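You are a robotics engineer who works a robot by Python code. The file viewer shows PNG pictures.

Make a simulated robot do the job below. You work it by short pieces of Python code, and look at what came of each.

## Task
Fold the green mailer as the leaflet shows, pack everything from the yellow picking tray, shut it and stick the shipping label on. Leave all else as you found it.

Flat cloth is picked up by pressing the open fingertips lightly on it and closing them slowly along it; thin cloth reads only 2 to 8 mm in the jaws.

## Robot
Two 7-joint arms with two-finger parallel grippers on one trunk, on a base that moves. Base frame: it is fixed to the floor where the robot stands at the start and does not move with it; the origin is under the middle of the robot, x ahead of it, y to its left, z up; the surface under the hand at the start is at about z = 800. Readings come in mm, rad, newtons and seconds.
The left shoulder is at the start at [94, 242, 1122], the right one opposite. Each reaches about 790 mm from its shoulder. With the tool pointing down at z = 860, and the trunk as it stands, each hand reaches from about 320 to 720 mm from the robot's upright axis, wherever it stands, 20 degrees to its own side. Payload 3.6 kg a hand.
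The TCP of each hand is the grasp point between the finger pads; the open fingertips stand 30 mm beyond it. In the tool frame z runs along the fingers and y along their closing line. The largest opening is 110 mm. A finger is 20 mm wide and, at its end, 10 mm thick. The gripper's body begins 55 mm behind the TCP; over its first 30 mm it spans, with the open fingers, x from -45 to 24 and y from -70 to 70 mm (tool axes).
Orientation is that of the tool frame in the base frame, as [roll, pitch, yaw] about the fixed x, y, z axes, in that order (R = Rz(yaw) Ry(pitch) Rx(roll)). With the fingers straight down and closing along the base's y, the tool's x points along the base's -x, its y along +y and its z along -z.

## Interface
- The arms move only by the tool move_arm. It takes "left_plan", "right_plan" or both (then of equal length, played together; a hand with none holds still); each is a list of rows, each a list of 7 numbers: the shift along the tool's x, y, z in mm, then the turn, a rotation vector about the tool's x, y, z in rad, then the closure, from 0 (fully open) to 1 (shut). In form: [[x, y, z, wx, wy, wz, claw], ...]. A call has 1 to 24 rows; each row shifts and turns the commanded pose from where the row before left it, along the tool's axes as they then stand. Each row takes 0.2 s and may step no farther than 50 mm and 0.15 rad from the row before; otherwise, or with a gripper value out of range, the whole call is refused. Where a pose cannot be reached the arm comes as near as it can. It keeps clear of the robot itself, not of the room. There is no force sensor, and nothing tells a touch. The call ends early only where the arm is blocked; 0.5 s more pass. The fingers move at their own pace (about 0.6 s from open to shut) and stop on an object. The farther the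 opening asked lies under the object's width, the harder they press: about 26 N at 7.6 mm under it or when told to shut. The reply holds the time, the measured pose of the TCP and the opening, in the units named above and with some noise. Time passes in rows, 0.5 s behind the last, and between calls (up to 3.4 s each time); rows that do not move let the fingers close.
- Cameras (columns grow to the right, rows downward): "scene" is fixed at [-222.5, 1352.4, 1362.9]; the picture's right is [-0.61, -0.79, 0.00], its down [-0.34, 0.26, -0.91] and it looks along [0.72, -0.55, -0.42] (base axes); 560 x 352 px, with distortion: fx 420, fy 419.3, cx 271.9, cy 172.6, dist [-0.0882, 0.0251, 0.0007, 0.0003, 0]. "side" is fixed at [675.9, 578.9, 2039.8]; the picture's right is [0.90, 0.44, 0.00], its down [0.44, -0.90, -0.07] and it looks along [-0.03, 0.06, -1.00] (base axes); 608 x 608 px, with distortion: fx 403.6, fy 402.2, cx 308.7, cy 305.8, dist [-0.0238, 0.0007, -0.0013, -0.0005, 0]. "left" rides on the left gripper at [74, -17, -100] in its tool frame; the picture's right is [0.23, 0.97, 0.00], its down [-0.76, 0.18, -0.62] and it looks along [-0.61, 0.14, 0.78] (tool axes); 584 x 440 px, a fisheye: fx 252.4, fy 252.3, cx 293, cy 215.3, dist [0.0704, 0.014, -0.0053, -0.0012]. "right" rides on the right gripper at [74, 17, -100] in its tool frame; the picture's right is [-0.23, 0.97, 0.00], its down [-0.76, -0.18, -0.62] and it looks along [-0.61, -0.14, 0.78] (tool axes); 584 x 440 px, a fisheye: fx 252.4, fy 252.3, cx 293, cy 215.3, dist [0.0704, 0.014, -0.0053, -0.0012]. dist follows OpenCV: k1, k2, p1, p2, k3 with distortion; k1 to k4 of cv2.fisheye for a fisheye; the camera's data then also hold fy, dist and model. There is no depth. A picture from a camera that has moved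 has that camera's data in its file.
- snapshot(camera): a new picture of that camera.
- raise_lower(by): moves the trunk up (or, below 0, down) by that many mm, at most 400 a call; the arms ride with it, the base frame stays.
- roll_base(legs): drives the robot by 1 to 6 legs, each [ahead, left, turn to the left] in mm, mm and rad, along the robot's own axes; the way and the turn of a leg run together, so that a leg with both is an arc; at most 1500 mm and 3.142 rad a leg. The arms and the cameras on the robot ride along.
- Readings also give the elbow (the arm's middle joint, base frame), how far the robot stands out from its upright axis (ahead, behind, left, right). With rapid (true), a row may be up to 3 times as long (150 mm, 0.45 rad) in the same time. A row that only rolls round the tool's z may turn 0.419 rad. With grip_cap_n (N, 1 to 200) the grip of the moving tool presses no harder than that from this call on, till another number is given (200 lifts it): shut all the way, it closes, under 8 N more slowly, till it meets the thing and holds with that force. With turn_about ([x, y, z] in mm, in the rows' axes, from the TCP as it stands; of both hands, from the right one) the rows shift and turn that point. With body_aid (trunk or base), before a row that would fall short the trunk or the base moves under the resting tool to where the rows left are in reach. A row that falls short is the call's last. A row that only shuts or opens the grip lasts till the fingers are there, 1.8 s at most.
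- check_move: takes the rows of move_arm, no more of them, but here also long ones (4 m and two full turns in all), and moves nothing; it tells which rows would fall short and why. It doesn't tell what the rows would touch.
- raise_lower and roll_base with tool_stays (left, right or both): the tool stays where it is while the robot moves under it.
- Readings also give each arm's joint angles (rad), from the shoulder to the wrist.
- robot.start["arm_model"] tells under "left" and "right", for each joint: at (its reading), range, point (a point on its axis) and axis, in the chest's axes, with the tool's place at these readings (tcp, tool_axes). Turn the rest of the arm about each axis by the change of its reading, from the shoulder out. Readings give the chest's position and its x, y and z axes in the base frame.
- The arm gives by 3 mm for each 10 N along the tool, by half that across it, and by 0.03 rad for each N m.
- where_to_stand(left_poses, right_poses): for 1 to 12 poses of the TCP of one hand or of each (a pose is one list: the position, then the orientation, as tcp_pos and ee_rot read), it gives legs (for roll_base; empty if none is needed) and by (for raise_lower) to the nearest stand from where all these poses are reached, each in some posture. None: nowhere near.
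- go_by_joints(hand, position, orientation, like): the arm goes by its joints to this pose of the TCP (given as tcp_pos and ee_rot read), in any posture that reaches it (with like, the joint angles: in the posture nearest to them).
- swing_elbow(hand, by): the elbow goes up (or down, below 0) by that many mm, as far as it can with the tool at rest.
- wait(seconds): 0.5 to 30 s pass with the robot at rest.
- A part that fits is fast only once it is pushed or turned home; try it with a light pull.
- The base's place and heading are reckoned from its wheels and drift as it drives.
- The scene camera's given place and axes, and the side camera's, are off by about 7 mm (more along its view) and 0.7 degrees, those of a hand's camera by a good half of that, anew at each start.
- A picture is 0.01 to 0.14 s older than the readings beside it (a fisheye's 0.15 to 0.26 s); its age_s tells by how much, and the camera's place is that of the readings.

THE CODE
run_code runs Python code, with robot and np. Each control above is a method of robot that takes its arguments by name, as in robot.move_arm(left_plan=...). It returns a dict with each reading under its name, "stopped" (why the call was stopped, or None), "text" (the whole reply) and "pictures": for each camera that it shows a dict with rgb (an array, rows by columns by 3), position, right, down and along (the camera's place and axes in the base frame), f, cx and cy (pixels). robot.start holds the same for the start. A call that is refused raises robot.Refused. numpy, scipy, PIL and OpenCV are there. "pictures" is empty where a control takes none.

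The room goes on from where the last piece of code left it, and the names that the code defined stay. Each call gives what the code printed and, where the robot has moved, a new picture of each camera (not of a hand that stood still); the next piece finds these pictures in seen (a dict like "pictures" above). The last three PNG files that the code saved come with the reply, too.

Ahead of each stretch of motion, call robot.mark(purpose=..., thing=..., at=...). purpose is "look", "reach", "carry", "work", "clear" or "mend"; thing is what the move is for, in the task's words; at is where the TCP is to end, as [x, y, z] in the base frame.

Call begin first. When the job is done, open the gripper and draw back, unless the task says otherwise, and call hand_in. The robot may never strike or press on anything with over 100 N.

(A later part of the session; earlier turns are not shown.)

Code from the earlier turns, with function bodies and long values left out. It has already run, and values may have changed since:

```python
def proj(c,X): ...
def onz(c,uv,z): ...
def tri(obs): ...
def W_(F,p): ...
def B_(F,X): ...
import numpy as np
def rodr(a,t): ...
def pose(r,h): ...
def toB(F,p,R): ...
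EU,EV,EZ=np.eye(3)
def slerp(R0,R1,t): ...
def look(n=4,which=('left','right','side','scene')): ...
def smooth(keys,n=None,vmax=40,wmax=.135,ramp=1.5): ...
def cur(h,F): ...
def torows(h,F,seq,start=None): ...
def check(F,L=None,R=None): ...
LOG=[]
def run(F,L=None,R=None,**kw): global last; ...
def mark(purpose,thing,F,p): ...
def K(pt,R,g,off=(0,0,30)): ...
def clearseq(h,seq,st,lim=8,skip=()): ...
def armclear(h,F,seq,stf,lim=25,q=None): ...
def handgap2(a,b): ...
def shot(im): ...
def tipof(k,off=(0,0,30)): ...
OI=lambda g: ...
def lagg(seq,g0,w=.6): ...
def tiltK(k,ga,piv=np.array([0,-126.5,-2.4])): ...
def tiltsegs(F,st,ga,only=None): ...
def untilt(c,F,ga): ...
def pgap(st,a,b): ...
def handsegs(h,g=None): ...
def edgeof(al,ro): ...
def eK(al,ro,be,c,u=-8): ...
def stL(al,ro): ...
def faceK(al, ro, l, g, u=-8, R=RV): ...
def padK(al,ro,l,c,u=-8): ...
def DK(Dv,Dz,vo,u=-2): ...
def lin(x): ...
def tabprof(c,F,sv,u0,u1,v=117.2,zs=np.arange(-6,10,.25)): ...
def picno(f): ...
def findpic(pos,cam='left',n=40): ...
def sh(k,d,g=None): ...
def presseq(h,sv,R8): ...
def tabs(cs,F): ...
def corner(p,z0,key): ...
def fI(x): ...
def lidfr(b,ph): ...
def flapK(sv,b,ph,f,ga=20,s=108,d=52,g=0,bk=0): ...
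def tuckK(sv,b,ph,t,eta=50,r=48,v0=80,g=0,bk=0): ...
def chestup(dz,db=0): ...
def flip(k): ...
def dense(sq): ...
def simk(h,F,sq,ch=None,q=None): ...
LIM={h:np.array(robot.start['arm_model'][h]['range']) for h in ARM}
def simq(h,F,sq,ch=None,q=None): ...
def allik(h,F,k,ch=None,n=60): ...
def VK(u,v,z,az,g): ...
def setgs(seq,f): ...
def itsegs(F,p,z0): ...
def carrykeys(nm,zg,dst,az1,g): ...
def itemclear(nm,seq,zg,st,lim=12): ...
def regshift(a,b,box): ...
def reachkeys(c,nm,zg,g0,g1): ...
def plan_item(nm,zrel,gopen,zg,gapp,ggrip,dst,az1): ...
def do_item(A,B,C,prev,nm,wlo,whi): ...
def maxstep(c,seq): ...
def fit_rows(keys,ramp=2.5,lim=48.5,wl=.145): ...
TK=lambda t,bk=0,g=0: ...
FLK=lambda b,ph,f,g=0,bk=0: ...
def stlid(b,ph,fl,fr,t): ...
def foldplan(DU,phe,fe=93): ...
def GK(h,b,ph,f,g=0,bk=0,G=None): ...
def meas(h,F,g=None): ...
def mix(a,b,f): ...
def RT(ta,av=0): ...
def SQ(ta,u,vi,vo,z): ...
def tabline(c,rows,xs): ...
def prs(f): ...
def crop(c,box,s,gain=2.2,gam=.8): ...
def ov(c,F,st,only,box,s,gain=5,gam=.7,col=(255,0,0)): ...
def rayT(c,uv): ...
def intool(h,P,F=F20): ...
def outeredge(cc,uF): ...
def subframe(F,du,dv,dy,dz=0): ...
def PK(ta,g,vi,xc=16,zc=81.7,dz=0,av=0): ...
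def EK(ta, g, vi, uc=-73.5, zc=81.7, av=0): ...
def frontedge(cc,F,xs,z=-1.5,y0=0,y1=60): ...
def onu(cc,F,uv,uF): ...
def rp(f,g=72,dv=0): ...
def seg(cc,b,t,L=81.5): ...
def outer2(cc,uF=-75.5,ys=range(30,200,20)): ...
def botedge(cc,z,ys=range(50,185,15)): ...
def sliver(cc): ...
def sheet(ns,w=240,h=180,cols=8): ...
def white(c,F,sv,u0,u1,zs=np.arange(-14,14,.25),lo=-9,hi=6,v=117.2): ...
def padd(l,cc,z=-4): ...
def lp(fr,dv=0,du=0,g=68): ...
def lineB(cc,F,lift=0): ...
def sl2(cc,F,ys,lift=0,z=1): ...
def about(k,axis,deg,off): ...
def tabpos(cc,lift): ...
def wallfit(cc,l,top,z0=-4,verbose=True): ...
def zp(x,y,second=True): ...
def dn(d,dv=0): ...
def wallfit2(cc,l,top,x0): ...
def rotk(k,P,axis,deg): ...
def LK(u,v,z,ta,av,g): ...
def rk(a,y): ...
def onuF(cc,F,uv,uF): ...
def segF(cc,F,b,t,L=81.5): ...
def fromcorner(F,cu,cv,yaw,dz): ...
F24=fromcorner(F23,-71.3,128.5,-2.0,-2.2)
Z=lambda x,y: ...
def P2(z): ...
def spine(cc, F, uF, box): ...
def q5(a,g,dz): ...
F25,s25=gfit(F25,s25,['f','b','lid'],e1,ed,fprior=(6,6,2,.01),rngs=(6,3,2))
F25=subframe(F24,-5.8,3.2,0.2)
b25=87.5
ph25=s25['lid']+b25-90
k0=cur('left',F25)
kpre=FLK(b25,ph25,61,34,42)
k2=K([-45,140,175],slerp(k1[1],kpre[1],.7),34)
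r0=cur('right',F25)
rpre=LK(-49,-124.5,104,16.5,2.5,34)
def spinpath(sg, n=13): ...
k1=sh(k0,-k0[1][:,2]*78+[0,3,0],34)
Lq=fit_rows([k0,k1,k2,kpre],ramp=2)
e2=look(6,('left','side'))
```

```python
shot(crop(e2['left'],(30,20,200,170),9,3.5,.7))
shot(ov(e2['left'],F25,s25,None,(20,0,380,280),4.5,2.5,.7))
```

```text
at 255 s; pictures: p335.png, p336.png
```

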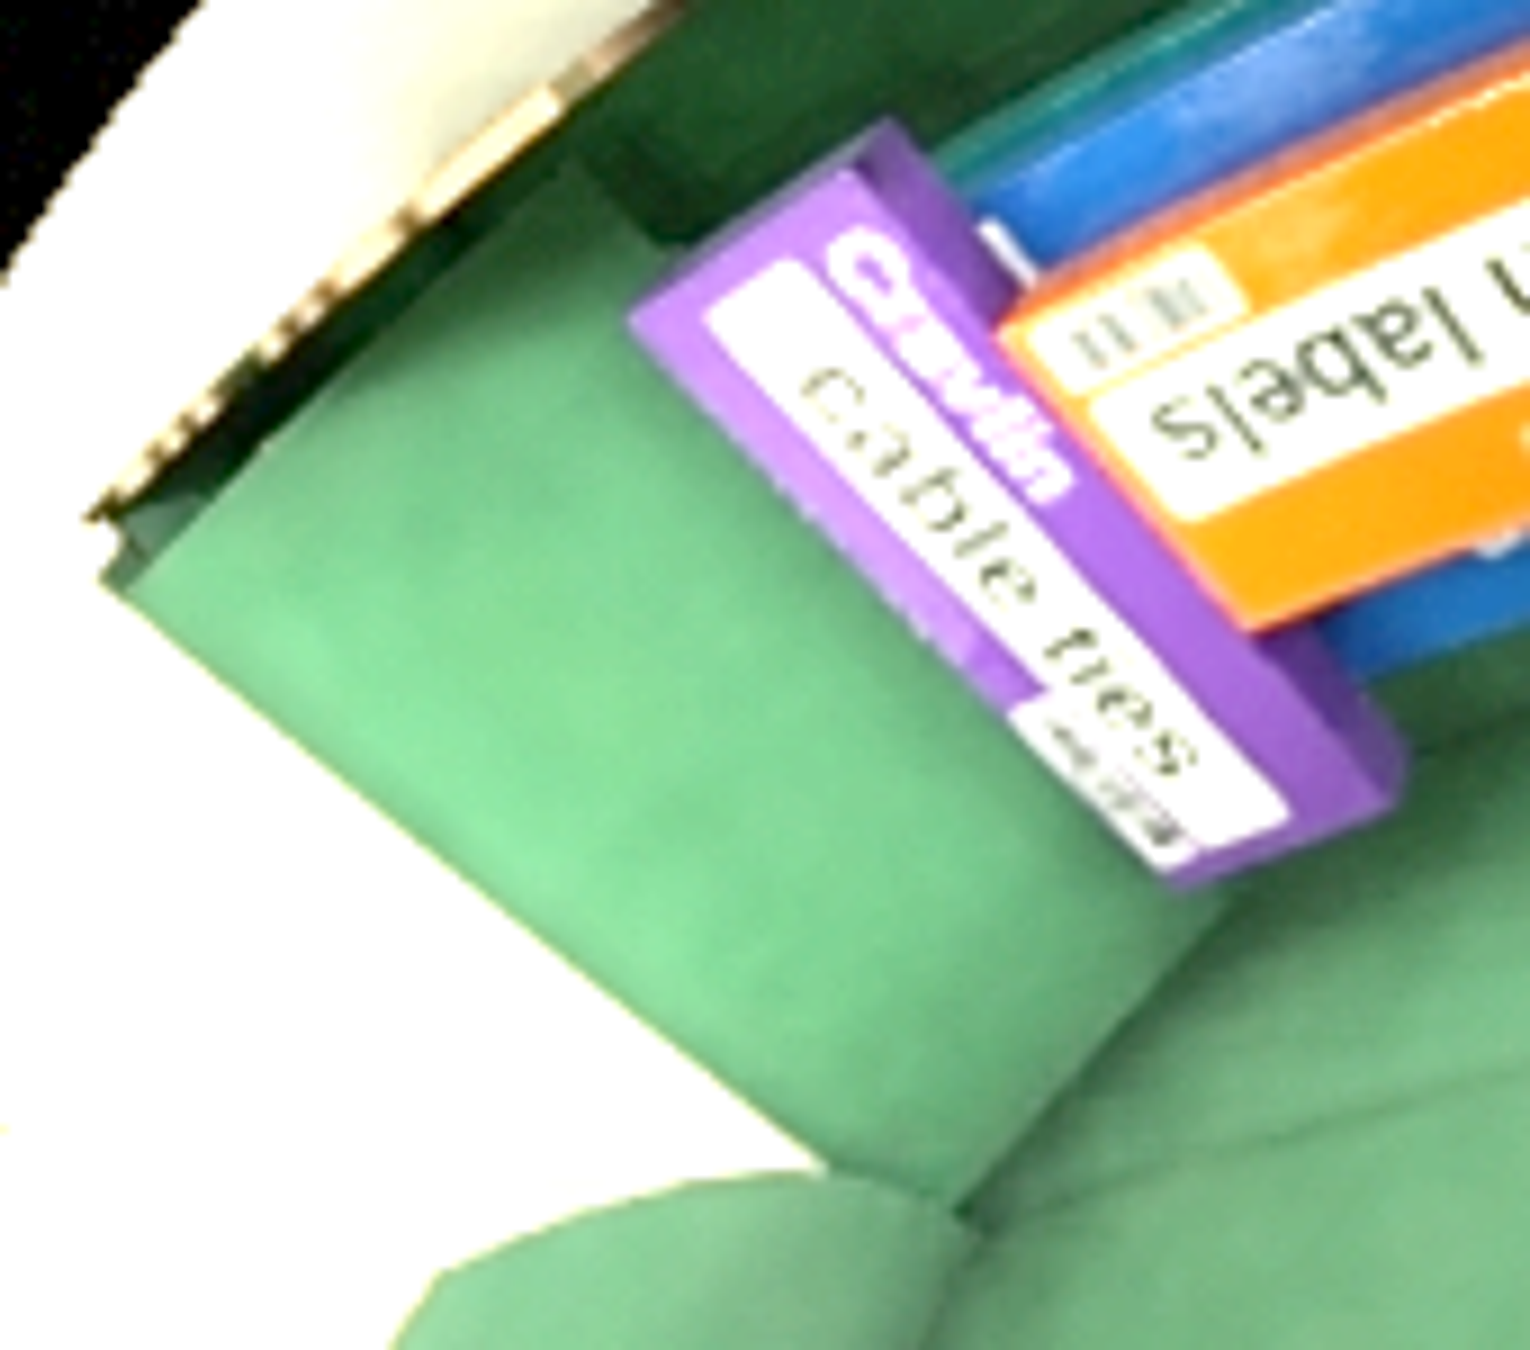

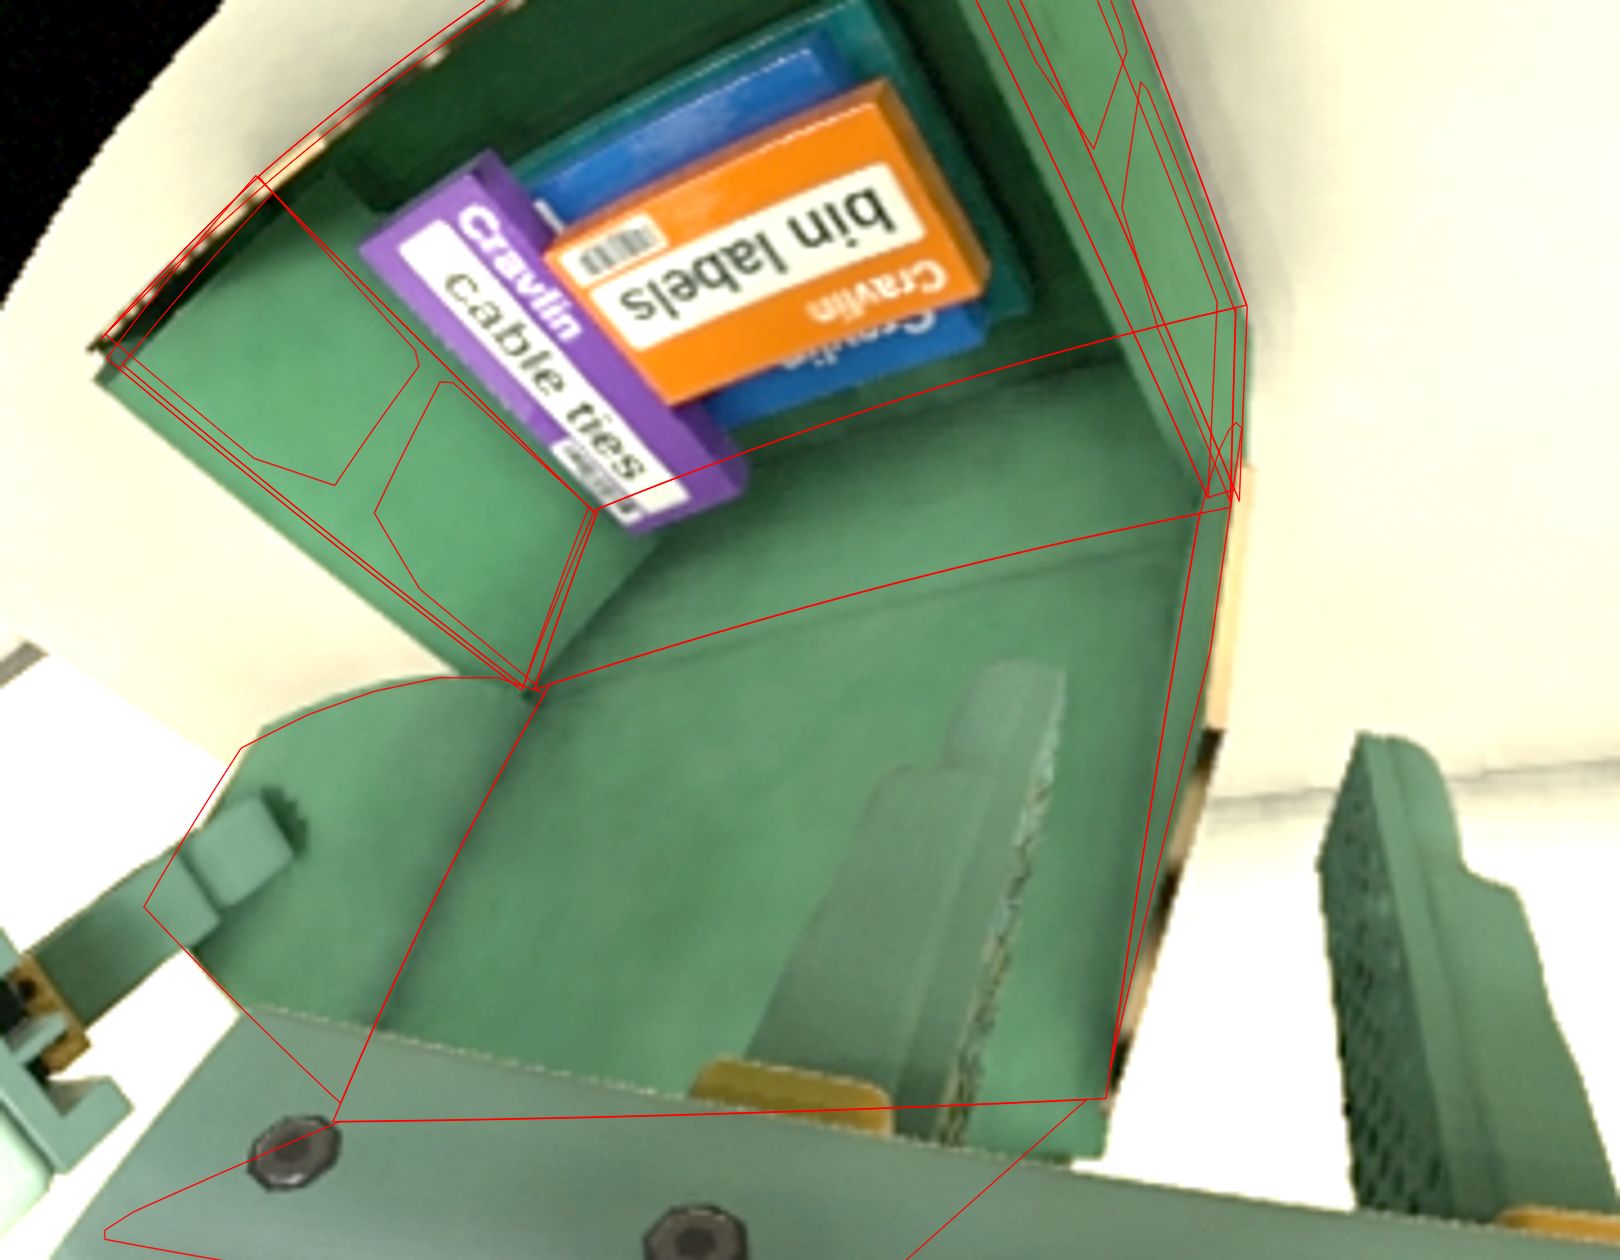

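```python
c=e2['left']
P=np.array([(570,160),(660,245),(135,590),(100,582),(965,1215),(1228,900)])/9+[30,20]-.5
print('front bottom',onuF(c,F25,P[:1],-75.3).round(1),'front top',onuF(c,F25,P[2:4],-78).round(1),'back',onuF(c,F25,P[4:],77).round(1))
Pp=np.array([(628,320),(1180,890),(1400,800),(850,170),(890,120)])/9+[30,20]-.5
for z in (20,25,30): print(z,B_(F25,onz(c,Pp,F25['o'][2]+z)).round(0).tolist())
for cm,l in LOG[-26:]:
    p,R=toB(F24,*cm['left']); pm,Rm=toB(F24,*pose(l,'left'))
    print(l['time_s'],'cmd',(p+30*R[:,2]).round(1),'z',R[:,2].round(2),'meas',(pm+30*Rm[:,2]).round(1),'gap',l['left_finger_gap'])
```

```text
front bottom [[-75.3 -55.8  44.5]] front top [[ -78.  -111.2   94.5]
 [ -78.  -158.8   66.4]] back [[  77.  -111.8   90.1]
 [  77.   -72.5   36.3]]
20 [[-49.0, -94.0, 20.0], [83.0, -96.0, 20.0], [81.0, -44.0, 20.0], [-49.0, -44.0, 20.0], [-51.0, -34.0, 20.0]]
25 [[-50.0, -88.0, 25.0], [80.0, -91.0, 25.0], [78.0, -40.0, 25.0], [-50.0, -40.0, 25.0], [-52.0, -30.0, 25.0]]
30 [[-51.0, -83.0, 30.0], [76.0, -85.0, 30.0], [74.0, -36.0, 30.0], [-51.0, -36.0, 30.0], [-54.0, -26.0, 30.0]]
221.8 cmd [-89.4 110.2  85.8] z [ 0.65  0.06 -0.75] meas [-90.2 111.   85.9] gap 46.6
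223.6 cmd [-57.2 110.3  37.8] z [ 0.61  0.06 -0.79] meas [-57.8 110.1  37.5] gap 27.3
224.5 cmd [-57.8 116.8  38.8] z [ 0.61  0.06 -0.79] meas [-59.  116.9  38.5] gap 8.8
225.1 cmd [-57.8 116.8  32.8] z [ 0.61  0.06 -0.79] meas [-56.7 116.3  36.6] gap 8.8
225.9 cmd [-57.8 116.8  38.3] z [ 0.61  0.06 -0.79] meas [-58.8 115.7  38.6] gap 24.2
227.4 cmd [-61.  116.   28.2] z [ 0.61  0.06 -0.79] meas [-58.4 115.   35.1] gap 8.8
228.3 cmd [-62.7 115.8  22.7] z [ 0.61  0.06 -0.79] meas [-58.6 115.   35.2] gap 8.8
229.2 cmd [-64.8 115.6  16.2] z [ 0.61  0.06 -0.79] meas [-61.  114.8  34. ] gap 9.1
230.6 cmd [-47.6 119.8  30.6] z [ 0.59  0.06 -0.81] meas [-47.2 118.6  32.9] gap 18.2
232.5 cmd [-28.5 149.9  32.6] z [ 0.54  0.03 -0.84] meas [-28.8 147.4  33.6] gap 71.6
233.6 cmd [-27.4 150.   21.2] z [ 0.54  0.04 -0.84] meas [-28.4 148.2  27.6] gap 71.6
234.5 cmd [-29.9 149.8  12.9] z [ 0.54  0.05 -0.84] meas [-29.6 148.2  24.1] gap 71.5
236.0 cmd [-30.2 155.8  12.9] z [ 0.54  0.05 -0.84] meas [-30.1 148.1  23.6] gap 69.8
237.2 cmd [-30.5 155.1  22. ] z [ 0.53  0.02 -0.85] meas [-30.  150.   25.5] gap 68.8
237.9 cmd [-30.7 156.2  26.3] z [ 0.52  0.01 -0.85] meas [-32.2 151.6  28.5] gap 69.9
238.8 cmd [-30.  159.2  27.4] z [ 0.52  0.03 -0.85] meas [-30.5 152.1  29.8] gap 70.2
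239.5 cmd [-30.  160.7  28.6] z [ 0.52  0.08 -0.85] meas [-31.5 153.5  32.5] gap 70.4
240.6 cmd [-30.9 160.8  15. ] z [ 0.52  0.09 -0.85] meas [-32.3 153.   26.8] gap 70.4
241.7 cmd [-31.4 160.8   6.8] z [ 0.52  0.1  -0.85] meas [-32.4 152.4  23.8] gap 70.1
244.8 cmd [-25.6 123.2  22.2] z [ 0.41  0.05 -0.91] meas [-26.5 121.7  23.6] gap 10.5
246.9 cmd [-25.3 123.7  11.5] z [ 0.28  0.04 -0.96] meas [-26.1 122.8  15.5] gap 9.9
248.0 cmd [-28.2 123.7  -3. ] z [ 0.28  0.04 -0.96] meas [-24.9 124.2  11.1] gap 10.0
250.8 cmd [-28.  123.7  -7. ] z [ 0.28  0.04 -0.96] meas [-26.1 123.1   9.1] gap 9.9
252.3 cmd [-28.  128.9  -4.5] z [ 0.28  0.11 -0.95] meas [-26.4 125.4  10.6] gap 34.7
253.4 cmd [-27.  124.5  17. ] z [ 0.28  0.06 -0.96] meas [-27.4 124.4  17.5] gap 33.9
255.4 cmd [ -6.  150.8 213.3] z [ 0.45 -0.16 -0.88] meas [ -6.1 151.5 214.2] gap 33.9
at 255 s; pictures: none, as the robot has not moved
```

```python
rpre=LK(-48,-113,106,16.5,2.5,46)
def spinpath(sg,n=13):
    a=sh(r0,[0,-4,0],50); b=sh(a,-r0[1][:,2]*48+[0,-14,0],50)
    e=flip(rpre); c=K([-62,-132,185],slerp(r0[1],e[1],.6),46)
    bb=smooth([a,b,c,e],n=n,ramp=2)
    t=np.arange(1,n+1)/n; w=np.clip((t-.17)/.83,0,1); w=.5*w+.5*(3*w**2-2*w**3)
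    return [(k[0],k[1]@rodr(EZ,sg*np.pi*x),k[2]) for k,x in zip(bb,w)]
Rq=[sh(r0,[0,-1,0],22),sh(r0,[0,-3,0],44)]+spinpath(-1)
print(maxstep(r0,Rq)); o,q=simq('right',F25,[r0]+Rq); print(o,q.round(2))
clearseq('right',Rq[4:],{**s25,'fR':70},10)
armclear('right',F25,Rq,s25)
print(min(min(handgap2(cur('left',F25),k).values()) for k in Rq))
print([tipof(k).tolist() for k in Rq])
print(np.abs(Rq[-1][1]-rpre[1]).max())
print(robot.check_move(right_plan=torows('right',F25,Rq))['text'])
```

```text
(np.float64(21.161285741151342), np.float64(0.3631959628649269))
1:q3 0.48 | 2:q3 0.56 | 3:q3 0.60 | 4:q3 0.64 | 5:q3 0.65 | 6:q3 0.65 | 7:q3 0.65 | 8:q3 0.65 | 9:q3 0.65 | 10:q3 0.64 | 11:q3 0.63 | 12:q3 0.62 | 13:q3 0.61 | 14:q3 0.60 | 15:q3 0.60 [ 2.07  0.23 -1.97  1.66 -2.02  1.44 -2.13]
114
[[12.7, -120.3, 172.0], [12.7, -122.3, 172.0], [11.3, -125.6, 177.9], [6.1, -131.5, 193.3], [-2.5, -137.1, 207.5], [-12.6, -139.2, 212.7], [-29.8, -138.3, 208.0], [-49.9, -135.5, 198.0], [-61.7, -132.3, 186.3], [-62.4, -129.2, 174.5], [-62.2, -125.6, 160.5], [-60.3, -121.7, 144.3], [-55.8, -117.5, 126.0], [-50.3, -114.2, 111.2], [-48.0, -113.0, 106.0]]
3.3306690738754696e-16
every row is in reach
at 255 s; pictures: scene, side
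```

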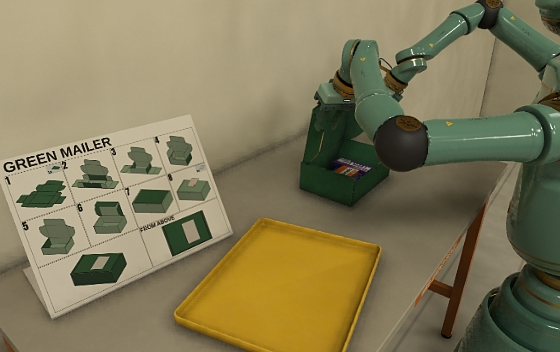

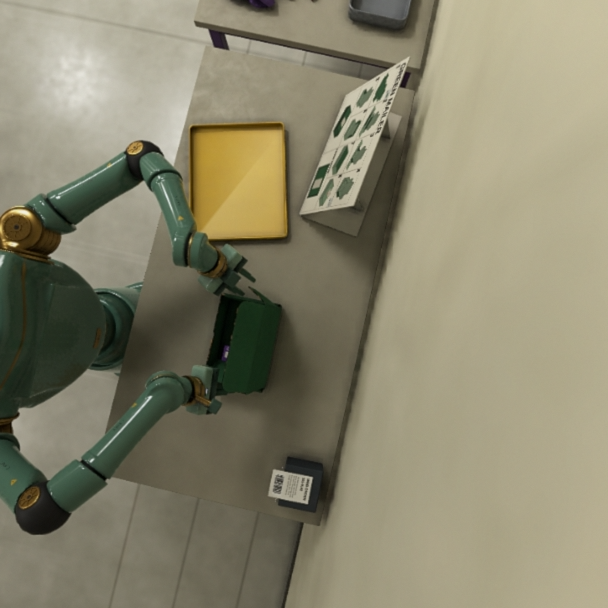

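```python
mark('mend','right inner wall',F25,rpre[0])
run(F25,None,Rq,rapid=True)
e3=look(5,('left','right','side'))
shot(ov(e3['right'],F25,s25,None,(120,0,560,300),4,2.5,.7))
shot(crop(e3['right'],(120,0,560,300),4,3,.7))
shot(crop(e3['left'],(0,0,330,260),4,2.5,.7))
```

```text
left tip [ -0.1 148.8 214.3] err [-0.5  1.2  0.9] [-0.3 -0.2  0.4] gap 33.9 q [ 1.66  0.88 -1.16  1.83  1.86 -1.78  0.94] elb [-289.  385.  314.]
right tip [ -50.  -113.8  104.9] err [-2.1 -0.9 -1.1] [ 0.1 -0.1  0.6] gap 45.9 q [ 2.34  0.06 -2.31  1.67 -1.59  1.04 -2.03] elb [-226. -318.  477.]
t 258.8 chest [31.0, 273.3, 1127.6]
at 259 s; pictures: scene, right, side, p337.png, p338.png, p339.png
```

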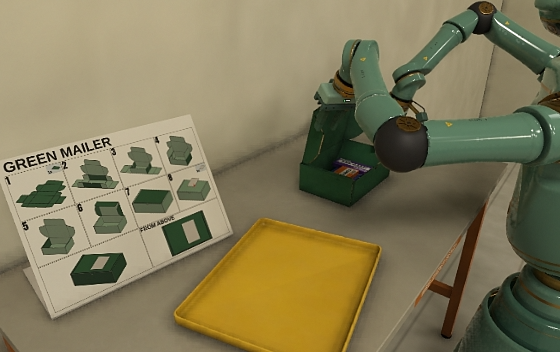

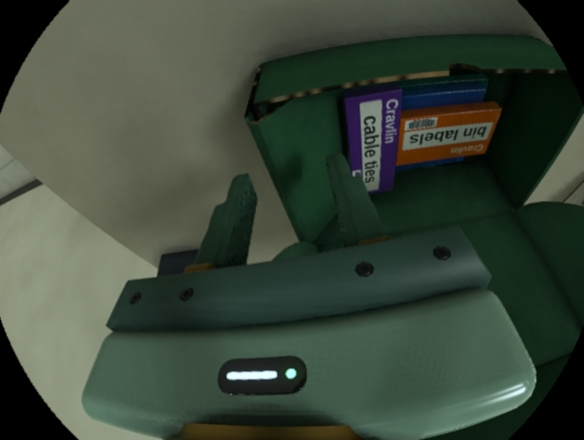

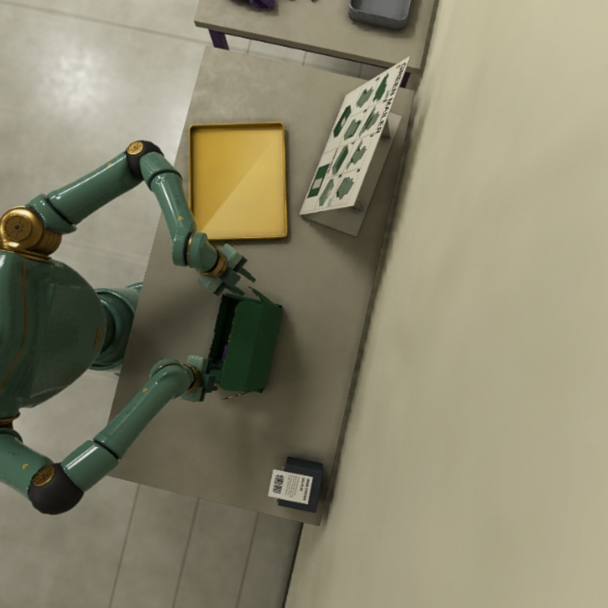

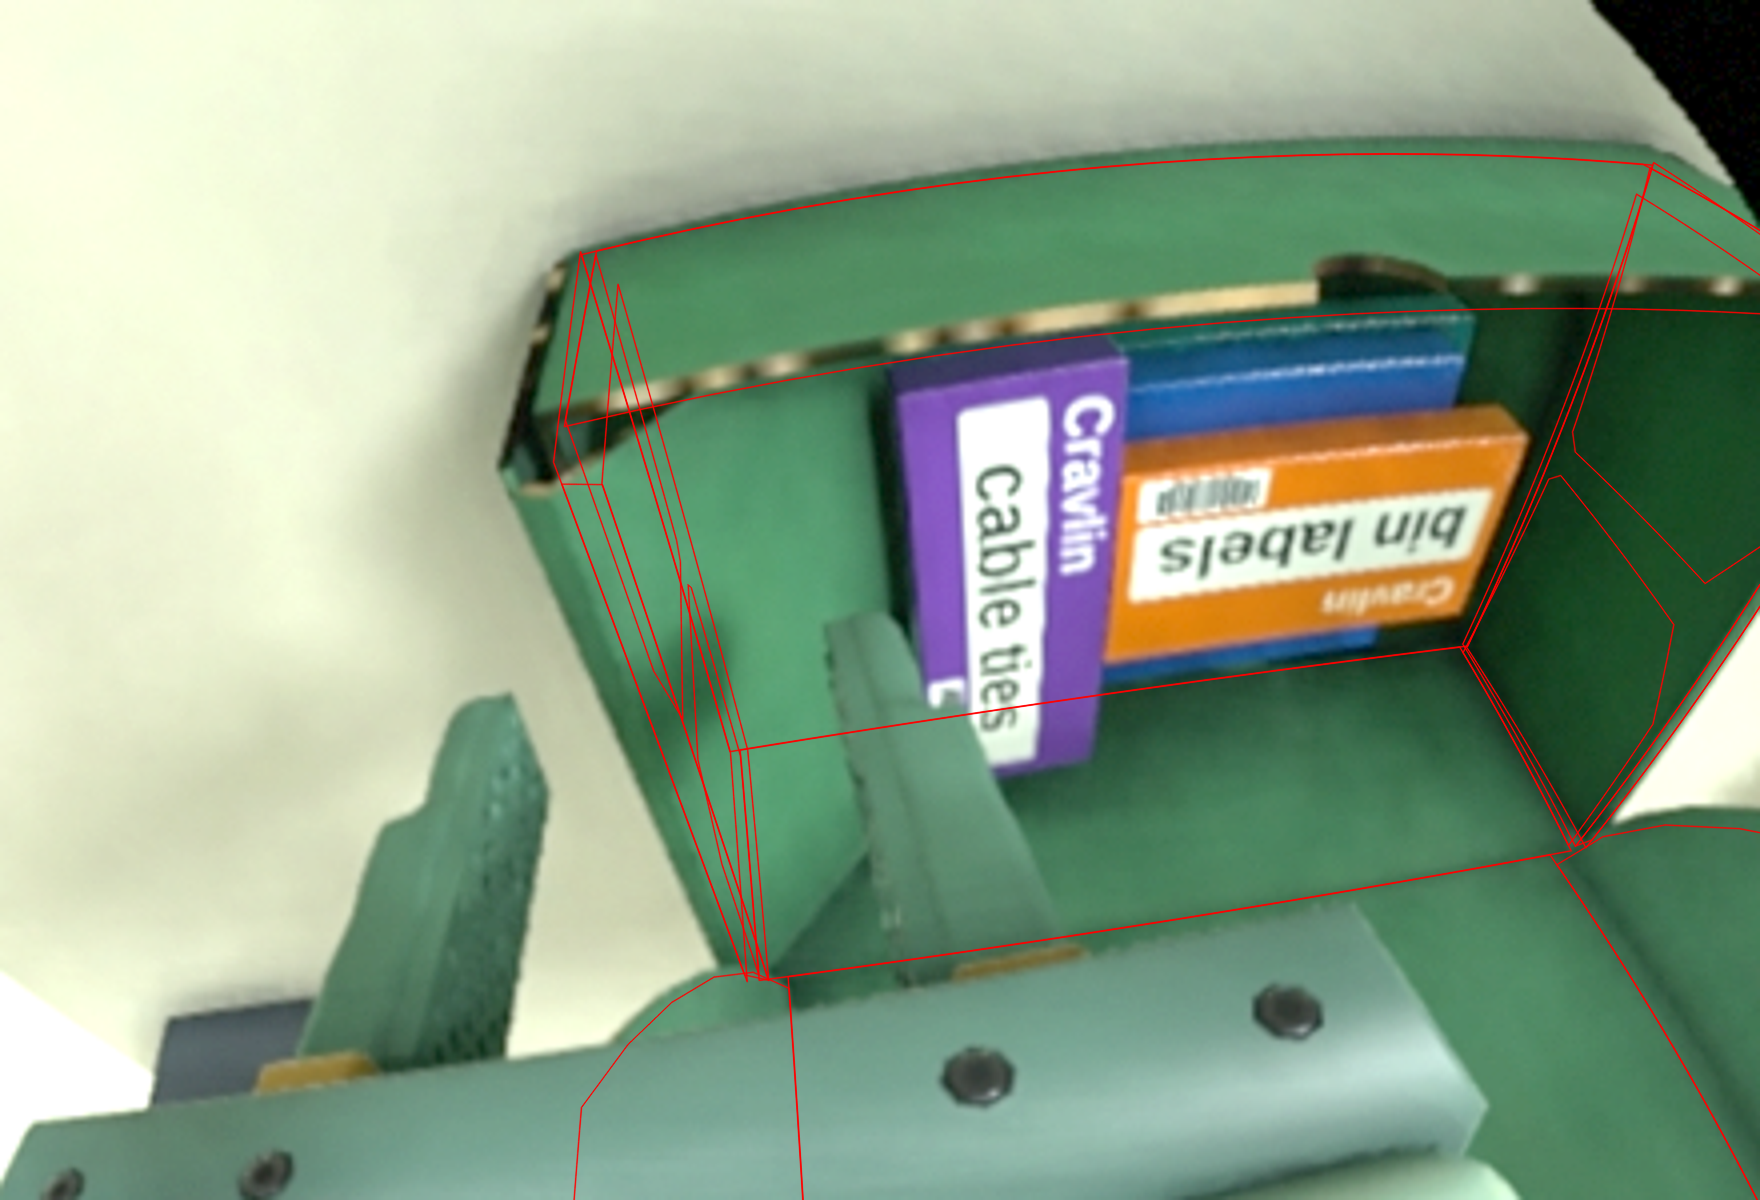

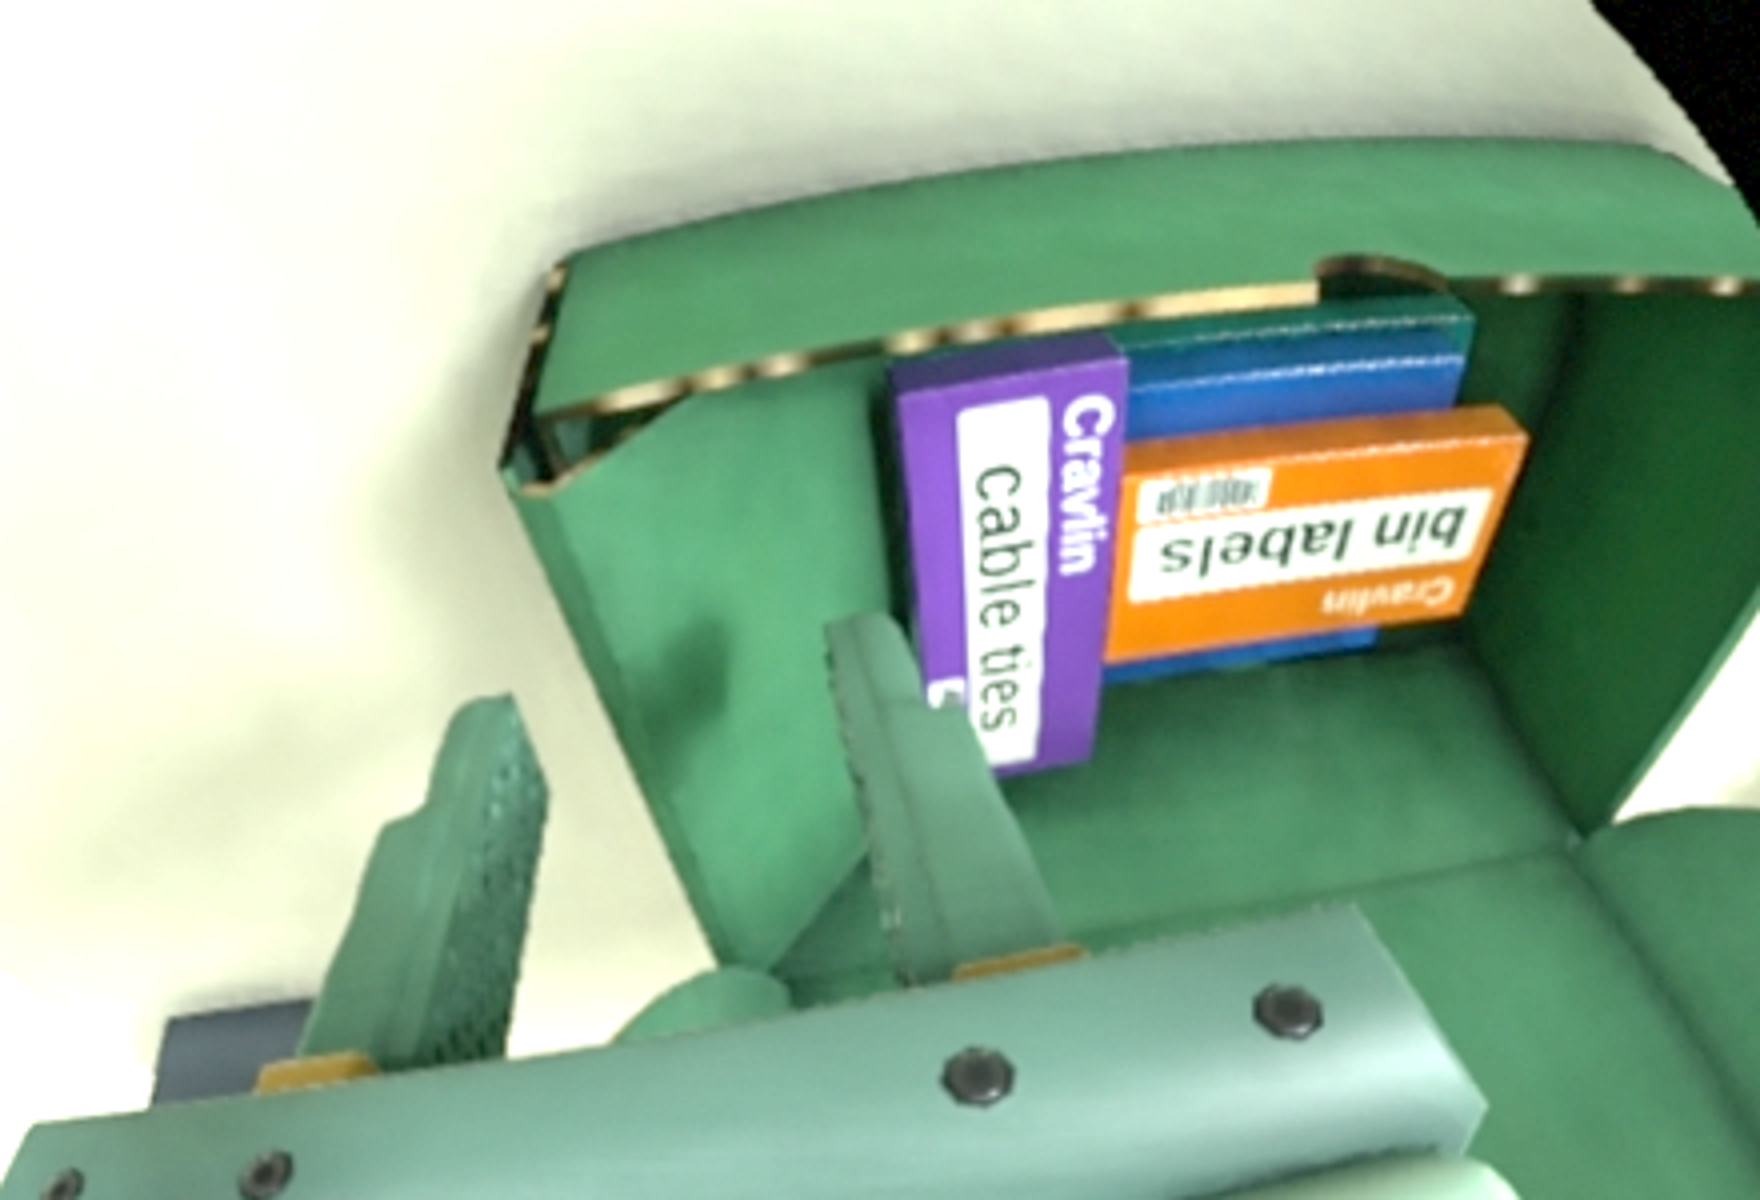

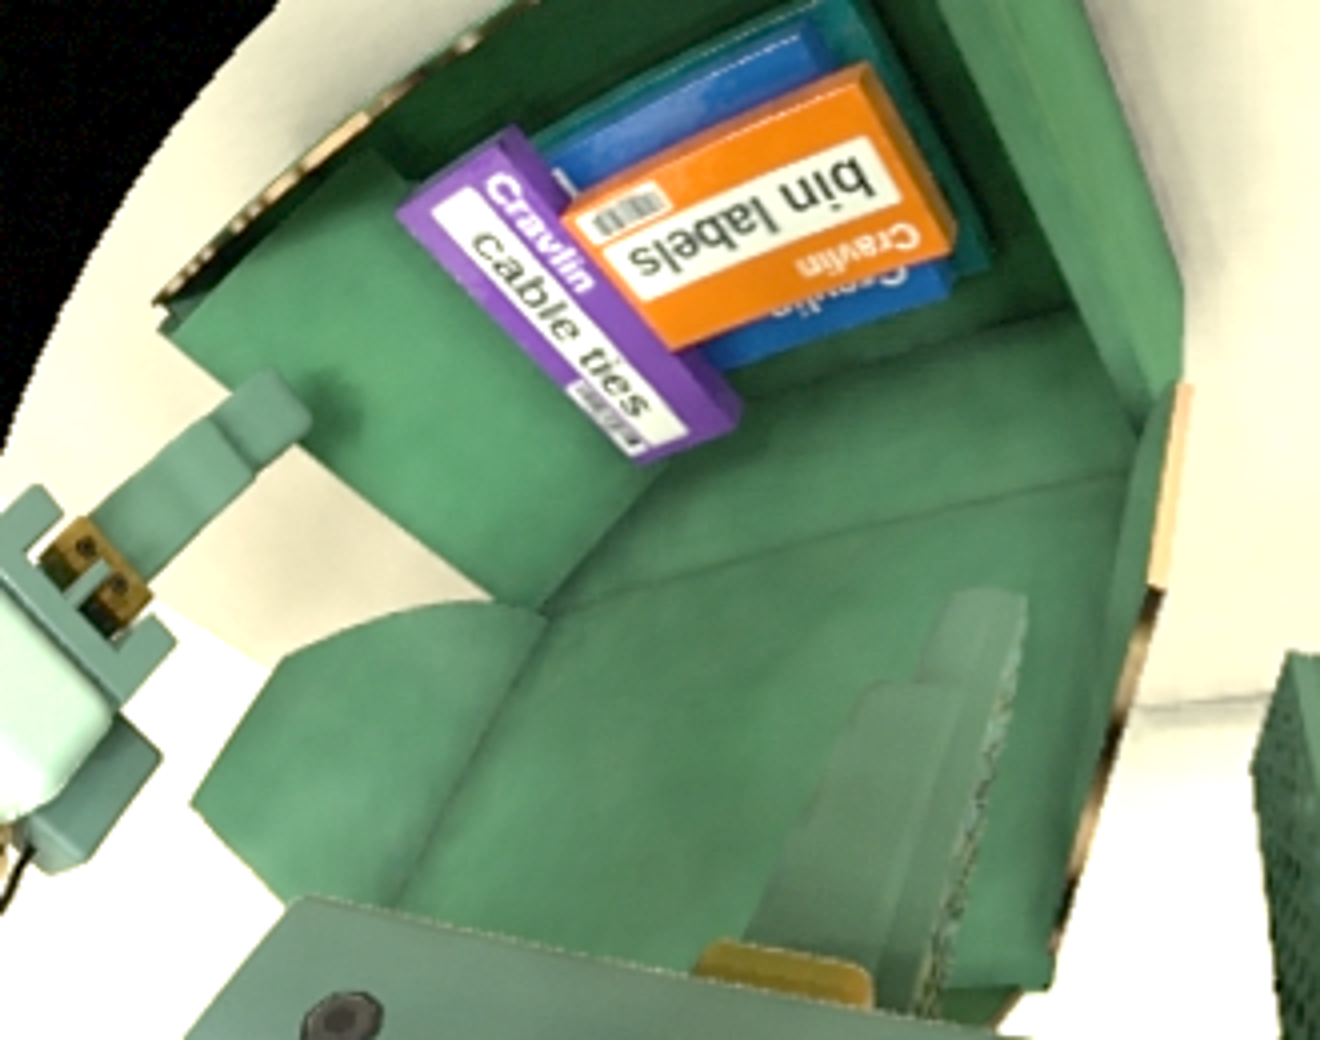

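```python
c=e3['right']; cv_=lambda P:np.array(P,float)/4+[120,0]-.5
oz=lambda P,z:B_(F25,onz(c,cv_(P),F25['o'][2]+z)).round(1).tolist()
print('cam',B_(F25,c['position']).round(1))
print('outer top',oz([(499,468),(520,520),(600,695),(660,830),(715,965)],81.5))
print('spine end',oz([(522,491),(553,491)],84))
print('outer foot',oz([(553,263),(572,256)],-1.5))
print(frontedge(c,F25,range(275,520,25),y0=25,y1=66)[:2])
for z in (15,20,25): print('inner foot',z,oz([(868,390),(877,500),(888,600)],z))
for z in (20,25,30): print('purple',z,oz([(897,400),(930,680),(1128,358),(1092,758)],z))
print('purple foot',oz([(888,365),(1110,335)],0))
cl=e3['left']; cl_=lambda P:np.array(P,float)/4-.5
for a,b_ in [((897,400),(396,208)),((1128,358),(498,148)),((1092,758),(738,425))]:
    X,e=tri([(c,cv_([a])),(cl,cl_([b_]))]); print(B_(F25,X).round(1),np.round(e,1))
```

```text
cam [-158.4  -91.7  208.3]
outer top [[-83.8, -132.6, 81.5], [-74.1, -132.8, 81.5], [-34.2, -131.7, 81.5], [7.9, -131.0, 81.5], [68.6, -131.2, 81.5]]
spine end [[-80.6, -130.0, 84.0], [-79.4, -125.6, 84.0]]
outer foot [[-80.9, -131.5, -1.5], [-81.4, -127.3, -1.5]]
(np.float64(-86.6), np.float64(0.92))
inner foot 15 [[-45.3, -72.5, 15.0], [-16.3, -73.2, 15.0], [15.0, -73.0, 15.0]]
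inner foot 20 [[-48.2, -73.0, 20.0], [-19.9, -73.7, 20.0], [10.5, -73.5, 20.0]]
inner foot 25 [[-51.1, -73.5, 25.0], [-23.6, -74.2, 25.0], [6.0, -74.0, 25.0]]
purple 20 [[-44.7, -67.2, 20.0], [41.1, -64.2, 20.0], [-47.5, -17.7, 20.0], [85.4, -15.2, 20.0]]
purple 25 [[-47.8, -67.9, 25.0], [35.8, -64.9, 25.0], [-50.4, -19.7, 25.0], [78.9, -17.3, 25.0]]
purple 30 [[-50.8, -68.5, 30.0], [30.5, -65.7, 30.0], [-53.4, -21.6, 30.0], [72.4, -19.3, 30.0]]
purple foot [[-42.1, -65.9, 0.0], [-42.2, -14.6, 0.0]]
[-56.6 -69.7  39.1] [0.3 0.3]
[-56. -25.  38.] [1.9 1.9]
[ 61.5 -23.3  39.9] [1.2 1.2]
at 259 s; pictures: none, as the robot has not moved
```

```python
F26=subframe(F25,-2,-4.6,0.8)
s26={**s25,'aR':68,'iR':112,'fR':62,'lid':10,'b':89}
r1=cur('right',F26); print(tipof(r1))
def RS(u,z,g,av,vo=-129): return LK(u,vo+g/2,z,16.5,av,g)
Rq=[RS(-42,90,46,2,-130.5),RS(-33,68,46,1.5,-130),RS(-27,52,42,1,-129.5),RS(-25.3,40,35,1,-129),RS(-25.3,29,31,1,-129),RS(-25.3,21,28,1,-128.7),
    RS(-25.3,18,25,1,-128.3),RS(-25.3,18,20,1.3,-128),RS(-25.3,18.5,15,1.8,-128),RS(-25.3,19,11,2.3,-128),LK(-25.3,-123,19,16.5,2.5,8.5)]
Rq=lagg(Rq,46,.6)
print([(tipof(k).tolist(),round(k[2],1)) for k in Rq])
clearseq('right',Rq,s26,10,skip=('sR','aR','iR','eFR','eBR'))
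print(simq('right',F26,[r1]+Rq)[0]); armclear('right',F26,Rq,s26)
print(maxstep(r1,Rq))
```

```text
[ -47.5 -107.7  106. ]
[([-42.0, -107.5, 90.0], 46.0), ([-33.0, -107.0, 68.0], 46.0), ([-27.0, -108.5, 52.0], 44.4), ([-25.3, -111.5, 40.0], 39.2), ([-25.3, -113.5, 29.0], 33.4), ([-25.3, -114.7, 21.0], 29.8), ([-25.3, -115.8, 18.0], 26.8), ([-25.3, -118.0, 18.0], 23.0), ([-25.3, -120.5, 18.5], 18.0), ([-25.3, -122.5, 19.0], 13.4), ([-25.3, -123.0, 19.0], 10.0), ([-25.3, -123.0, 19.0], 8.5)]
1:q3 0.42 | 2:q3 0.50 | 3:q3 0.54 | 4:q3 0.55 | 5:q3 0.56 | 6:q3 0.56 | 7:q3 0.56 | 8:q3 0.56 | 9:q3 0.56 | 10:q3 0.55 | 11:q3 0.55 | 12:q3 0.55
(np.float64(23.763720066995518), np.float64(0.01646873622029243))
at 259 s; pictures: none, as the robot has not moved
```

```python
gs=[46,46,42.8,38.5,33.4,29.8,26.5,22.5,18,13,8.5,8.5]
Rq=[(k[0],k[1],g) for k,g in zip(Rq,gs)]
mark('mend','right inner wall',F26,Rq[-1][0])
run(F26,None,Rq)
e4=look(5,('left','right'))
shot(crop(e4['right'],(140,0,540,300),4,3,.7))
shot(crop(e4['left'],(10,10,210,180),7,3,.7))
```

```text
left tip [  4.2 153.3 214. ] err [-0.3  1.2  0.6] [-0.3 -0.2  0.4] gap 33.9 q [ 1.67  0.88 -1.16  1.84  1.87 -1.78  0.94] elb [-279.  394.  312.]
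right tip [ -27.2 -121.3   18.7] err [-1.8  1.3 -0.3] [ 0.8  0.2 -0.1] gap 10.4 q [ 2.07  0.12 -2.28  1.56 -1.84  1.03 -1.99] elb [-199. -326.  396.]
t 261.4 chest [34.1, 272.2, 1124.9]
at 261 s; pictures: scene, right, side, p340.png, p341.png
```

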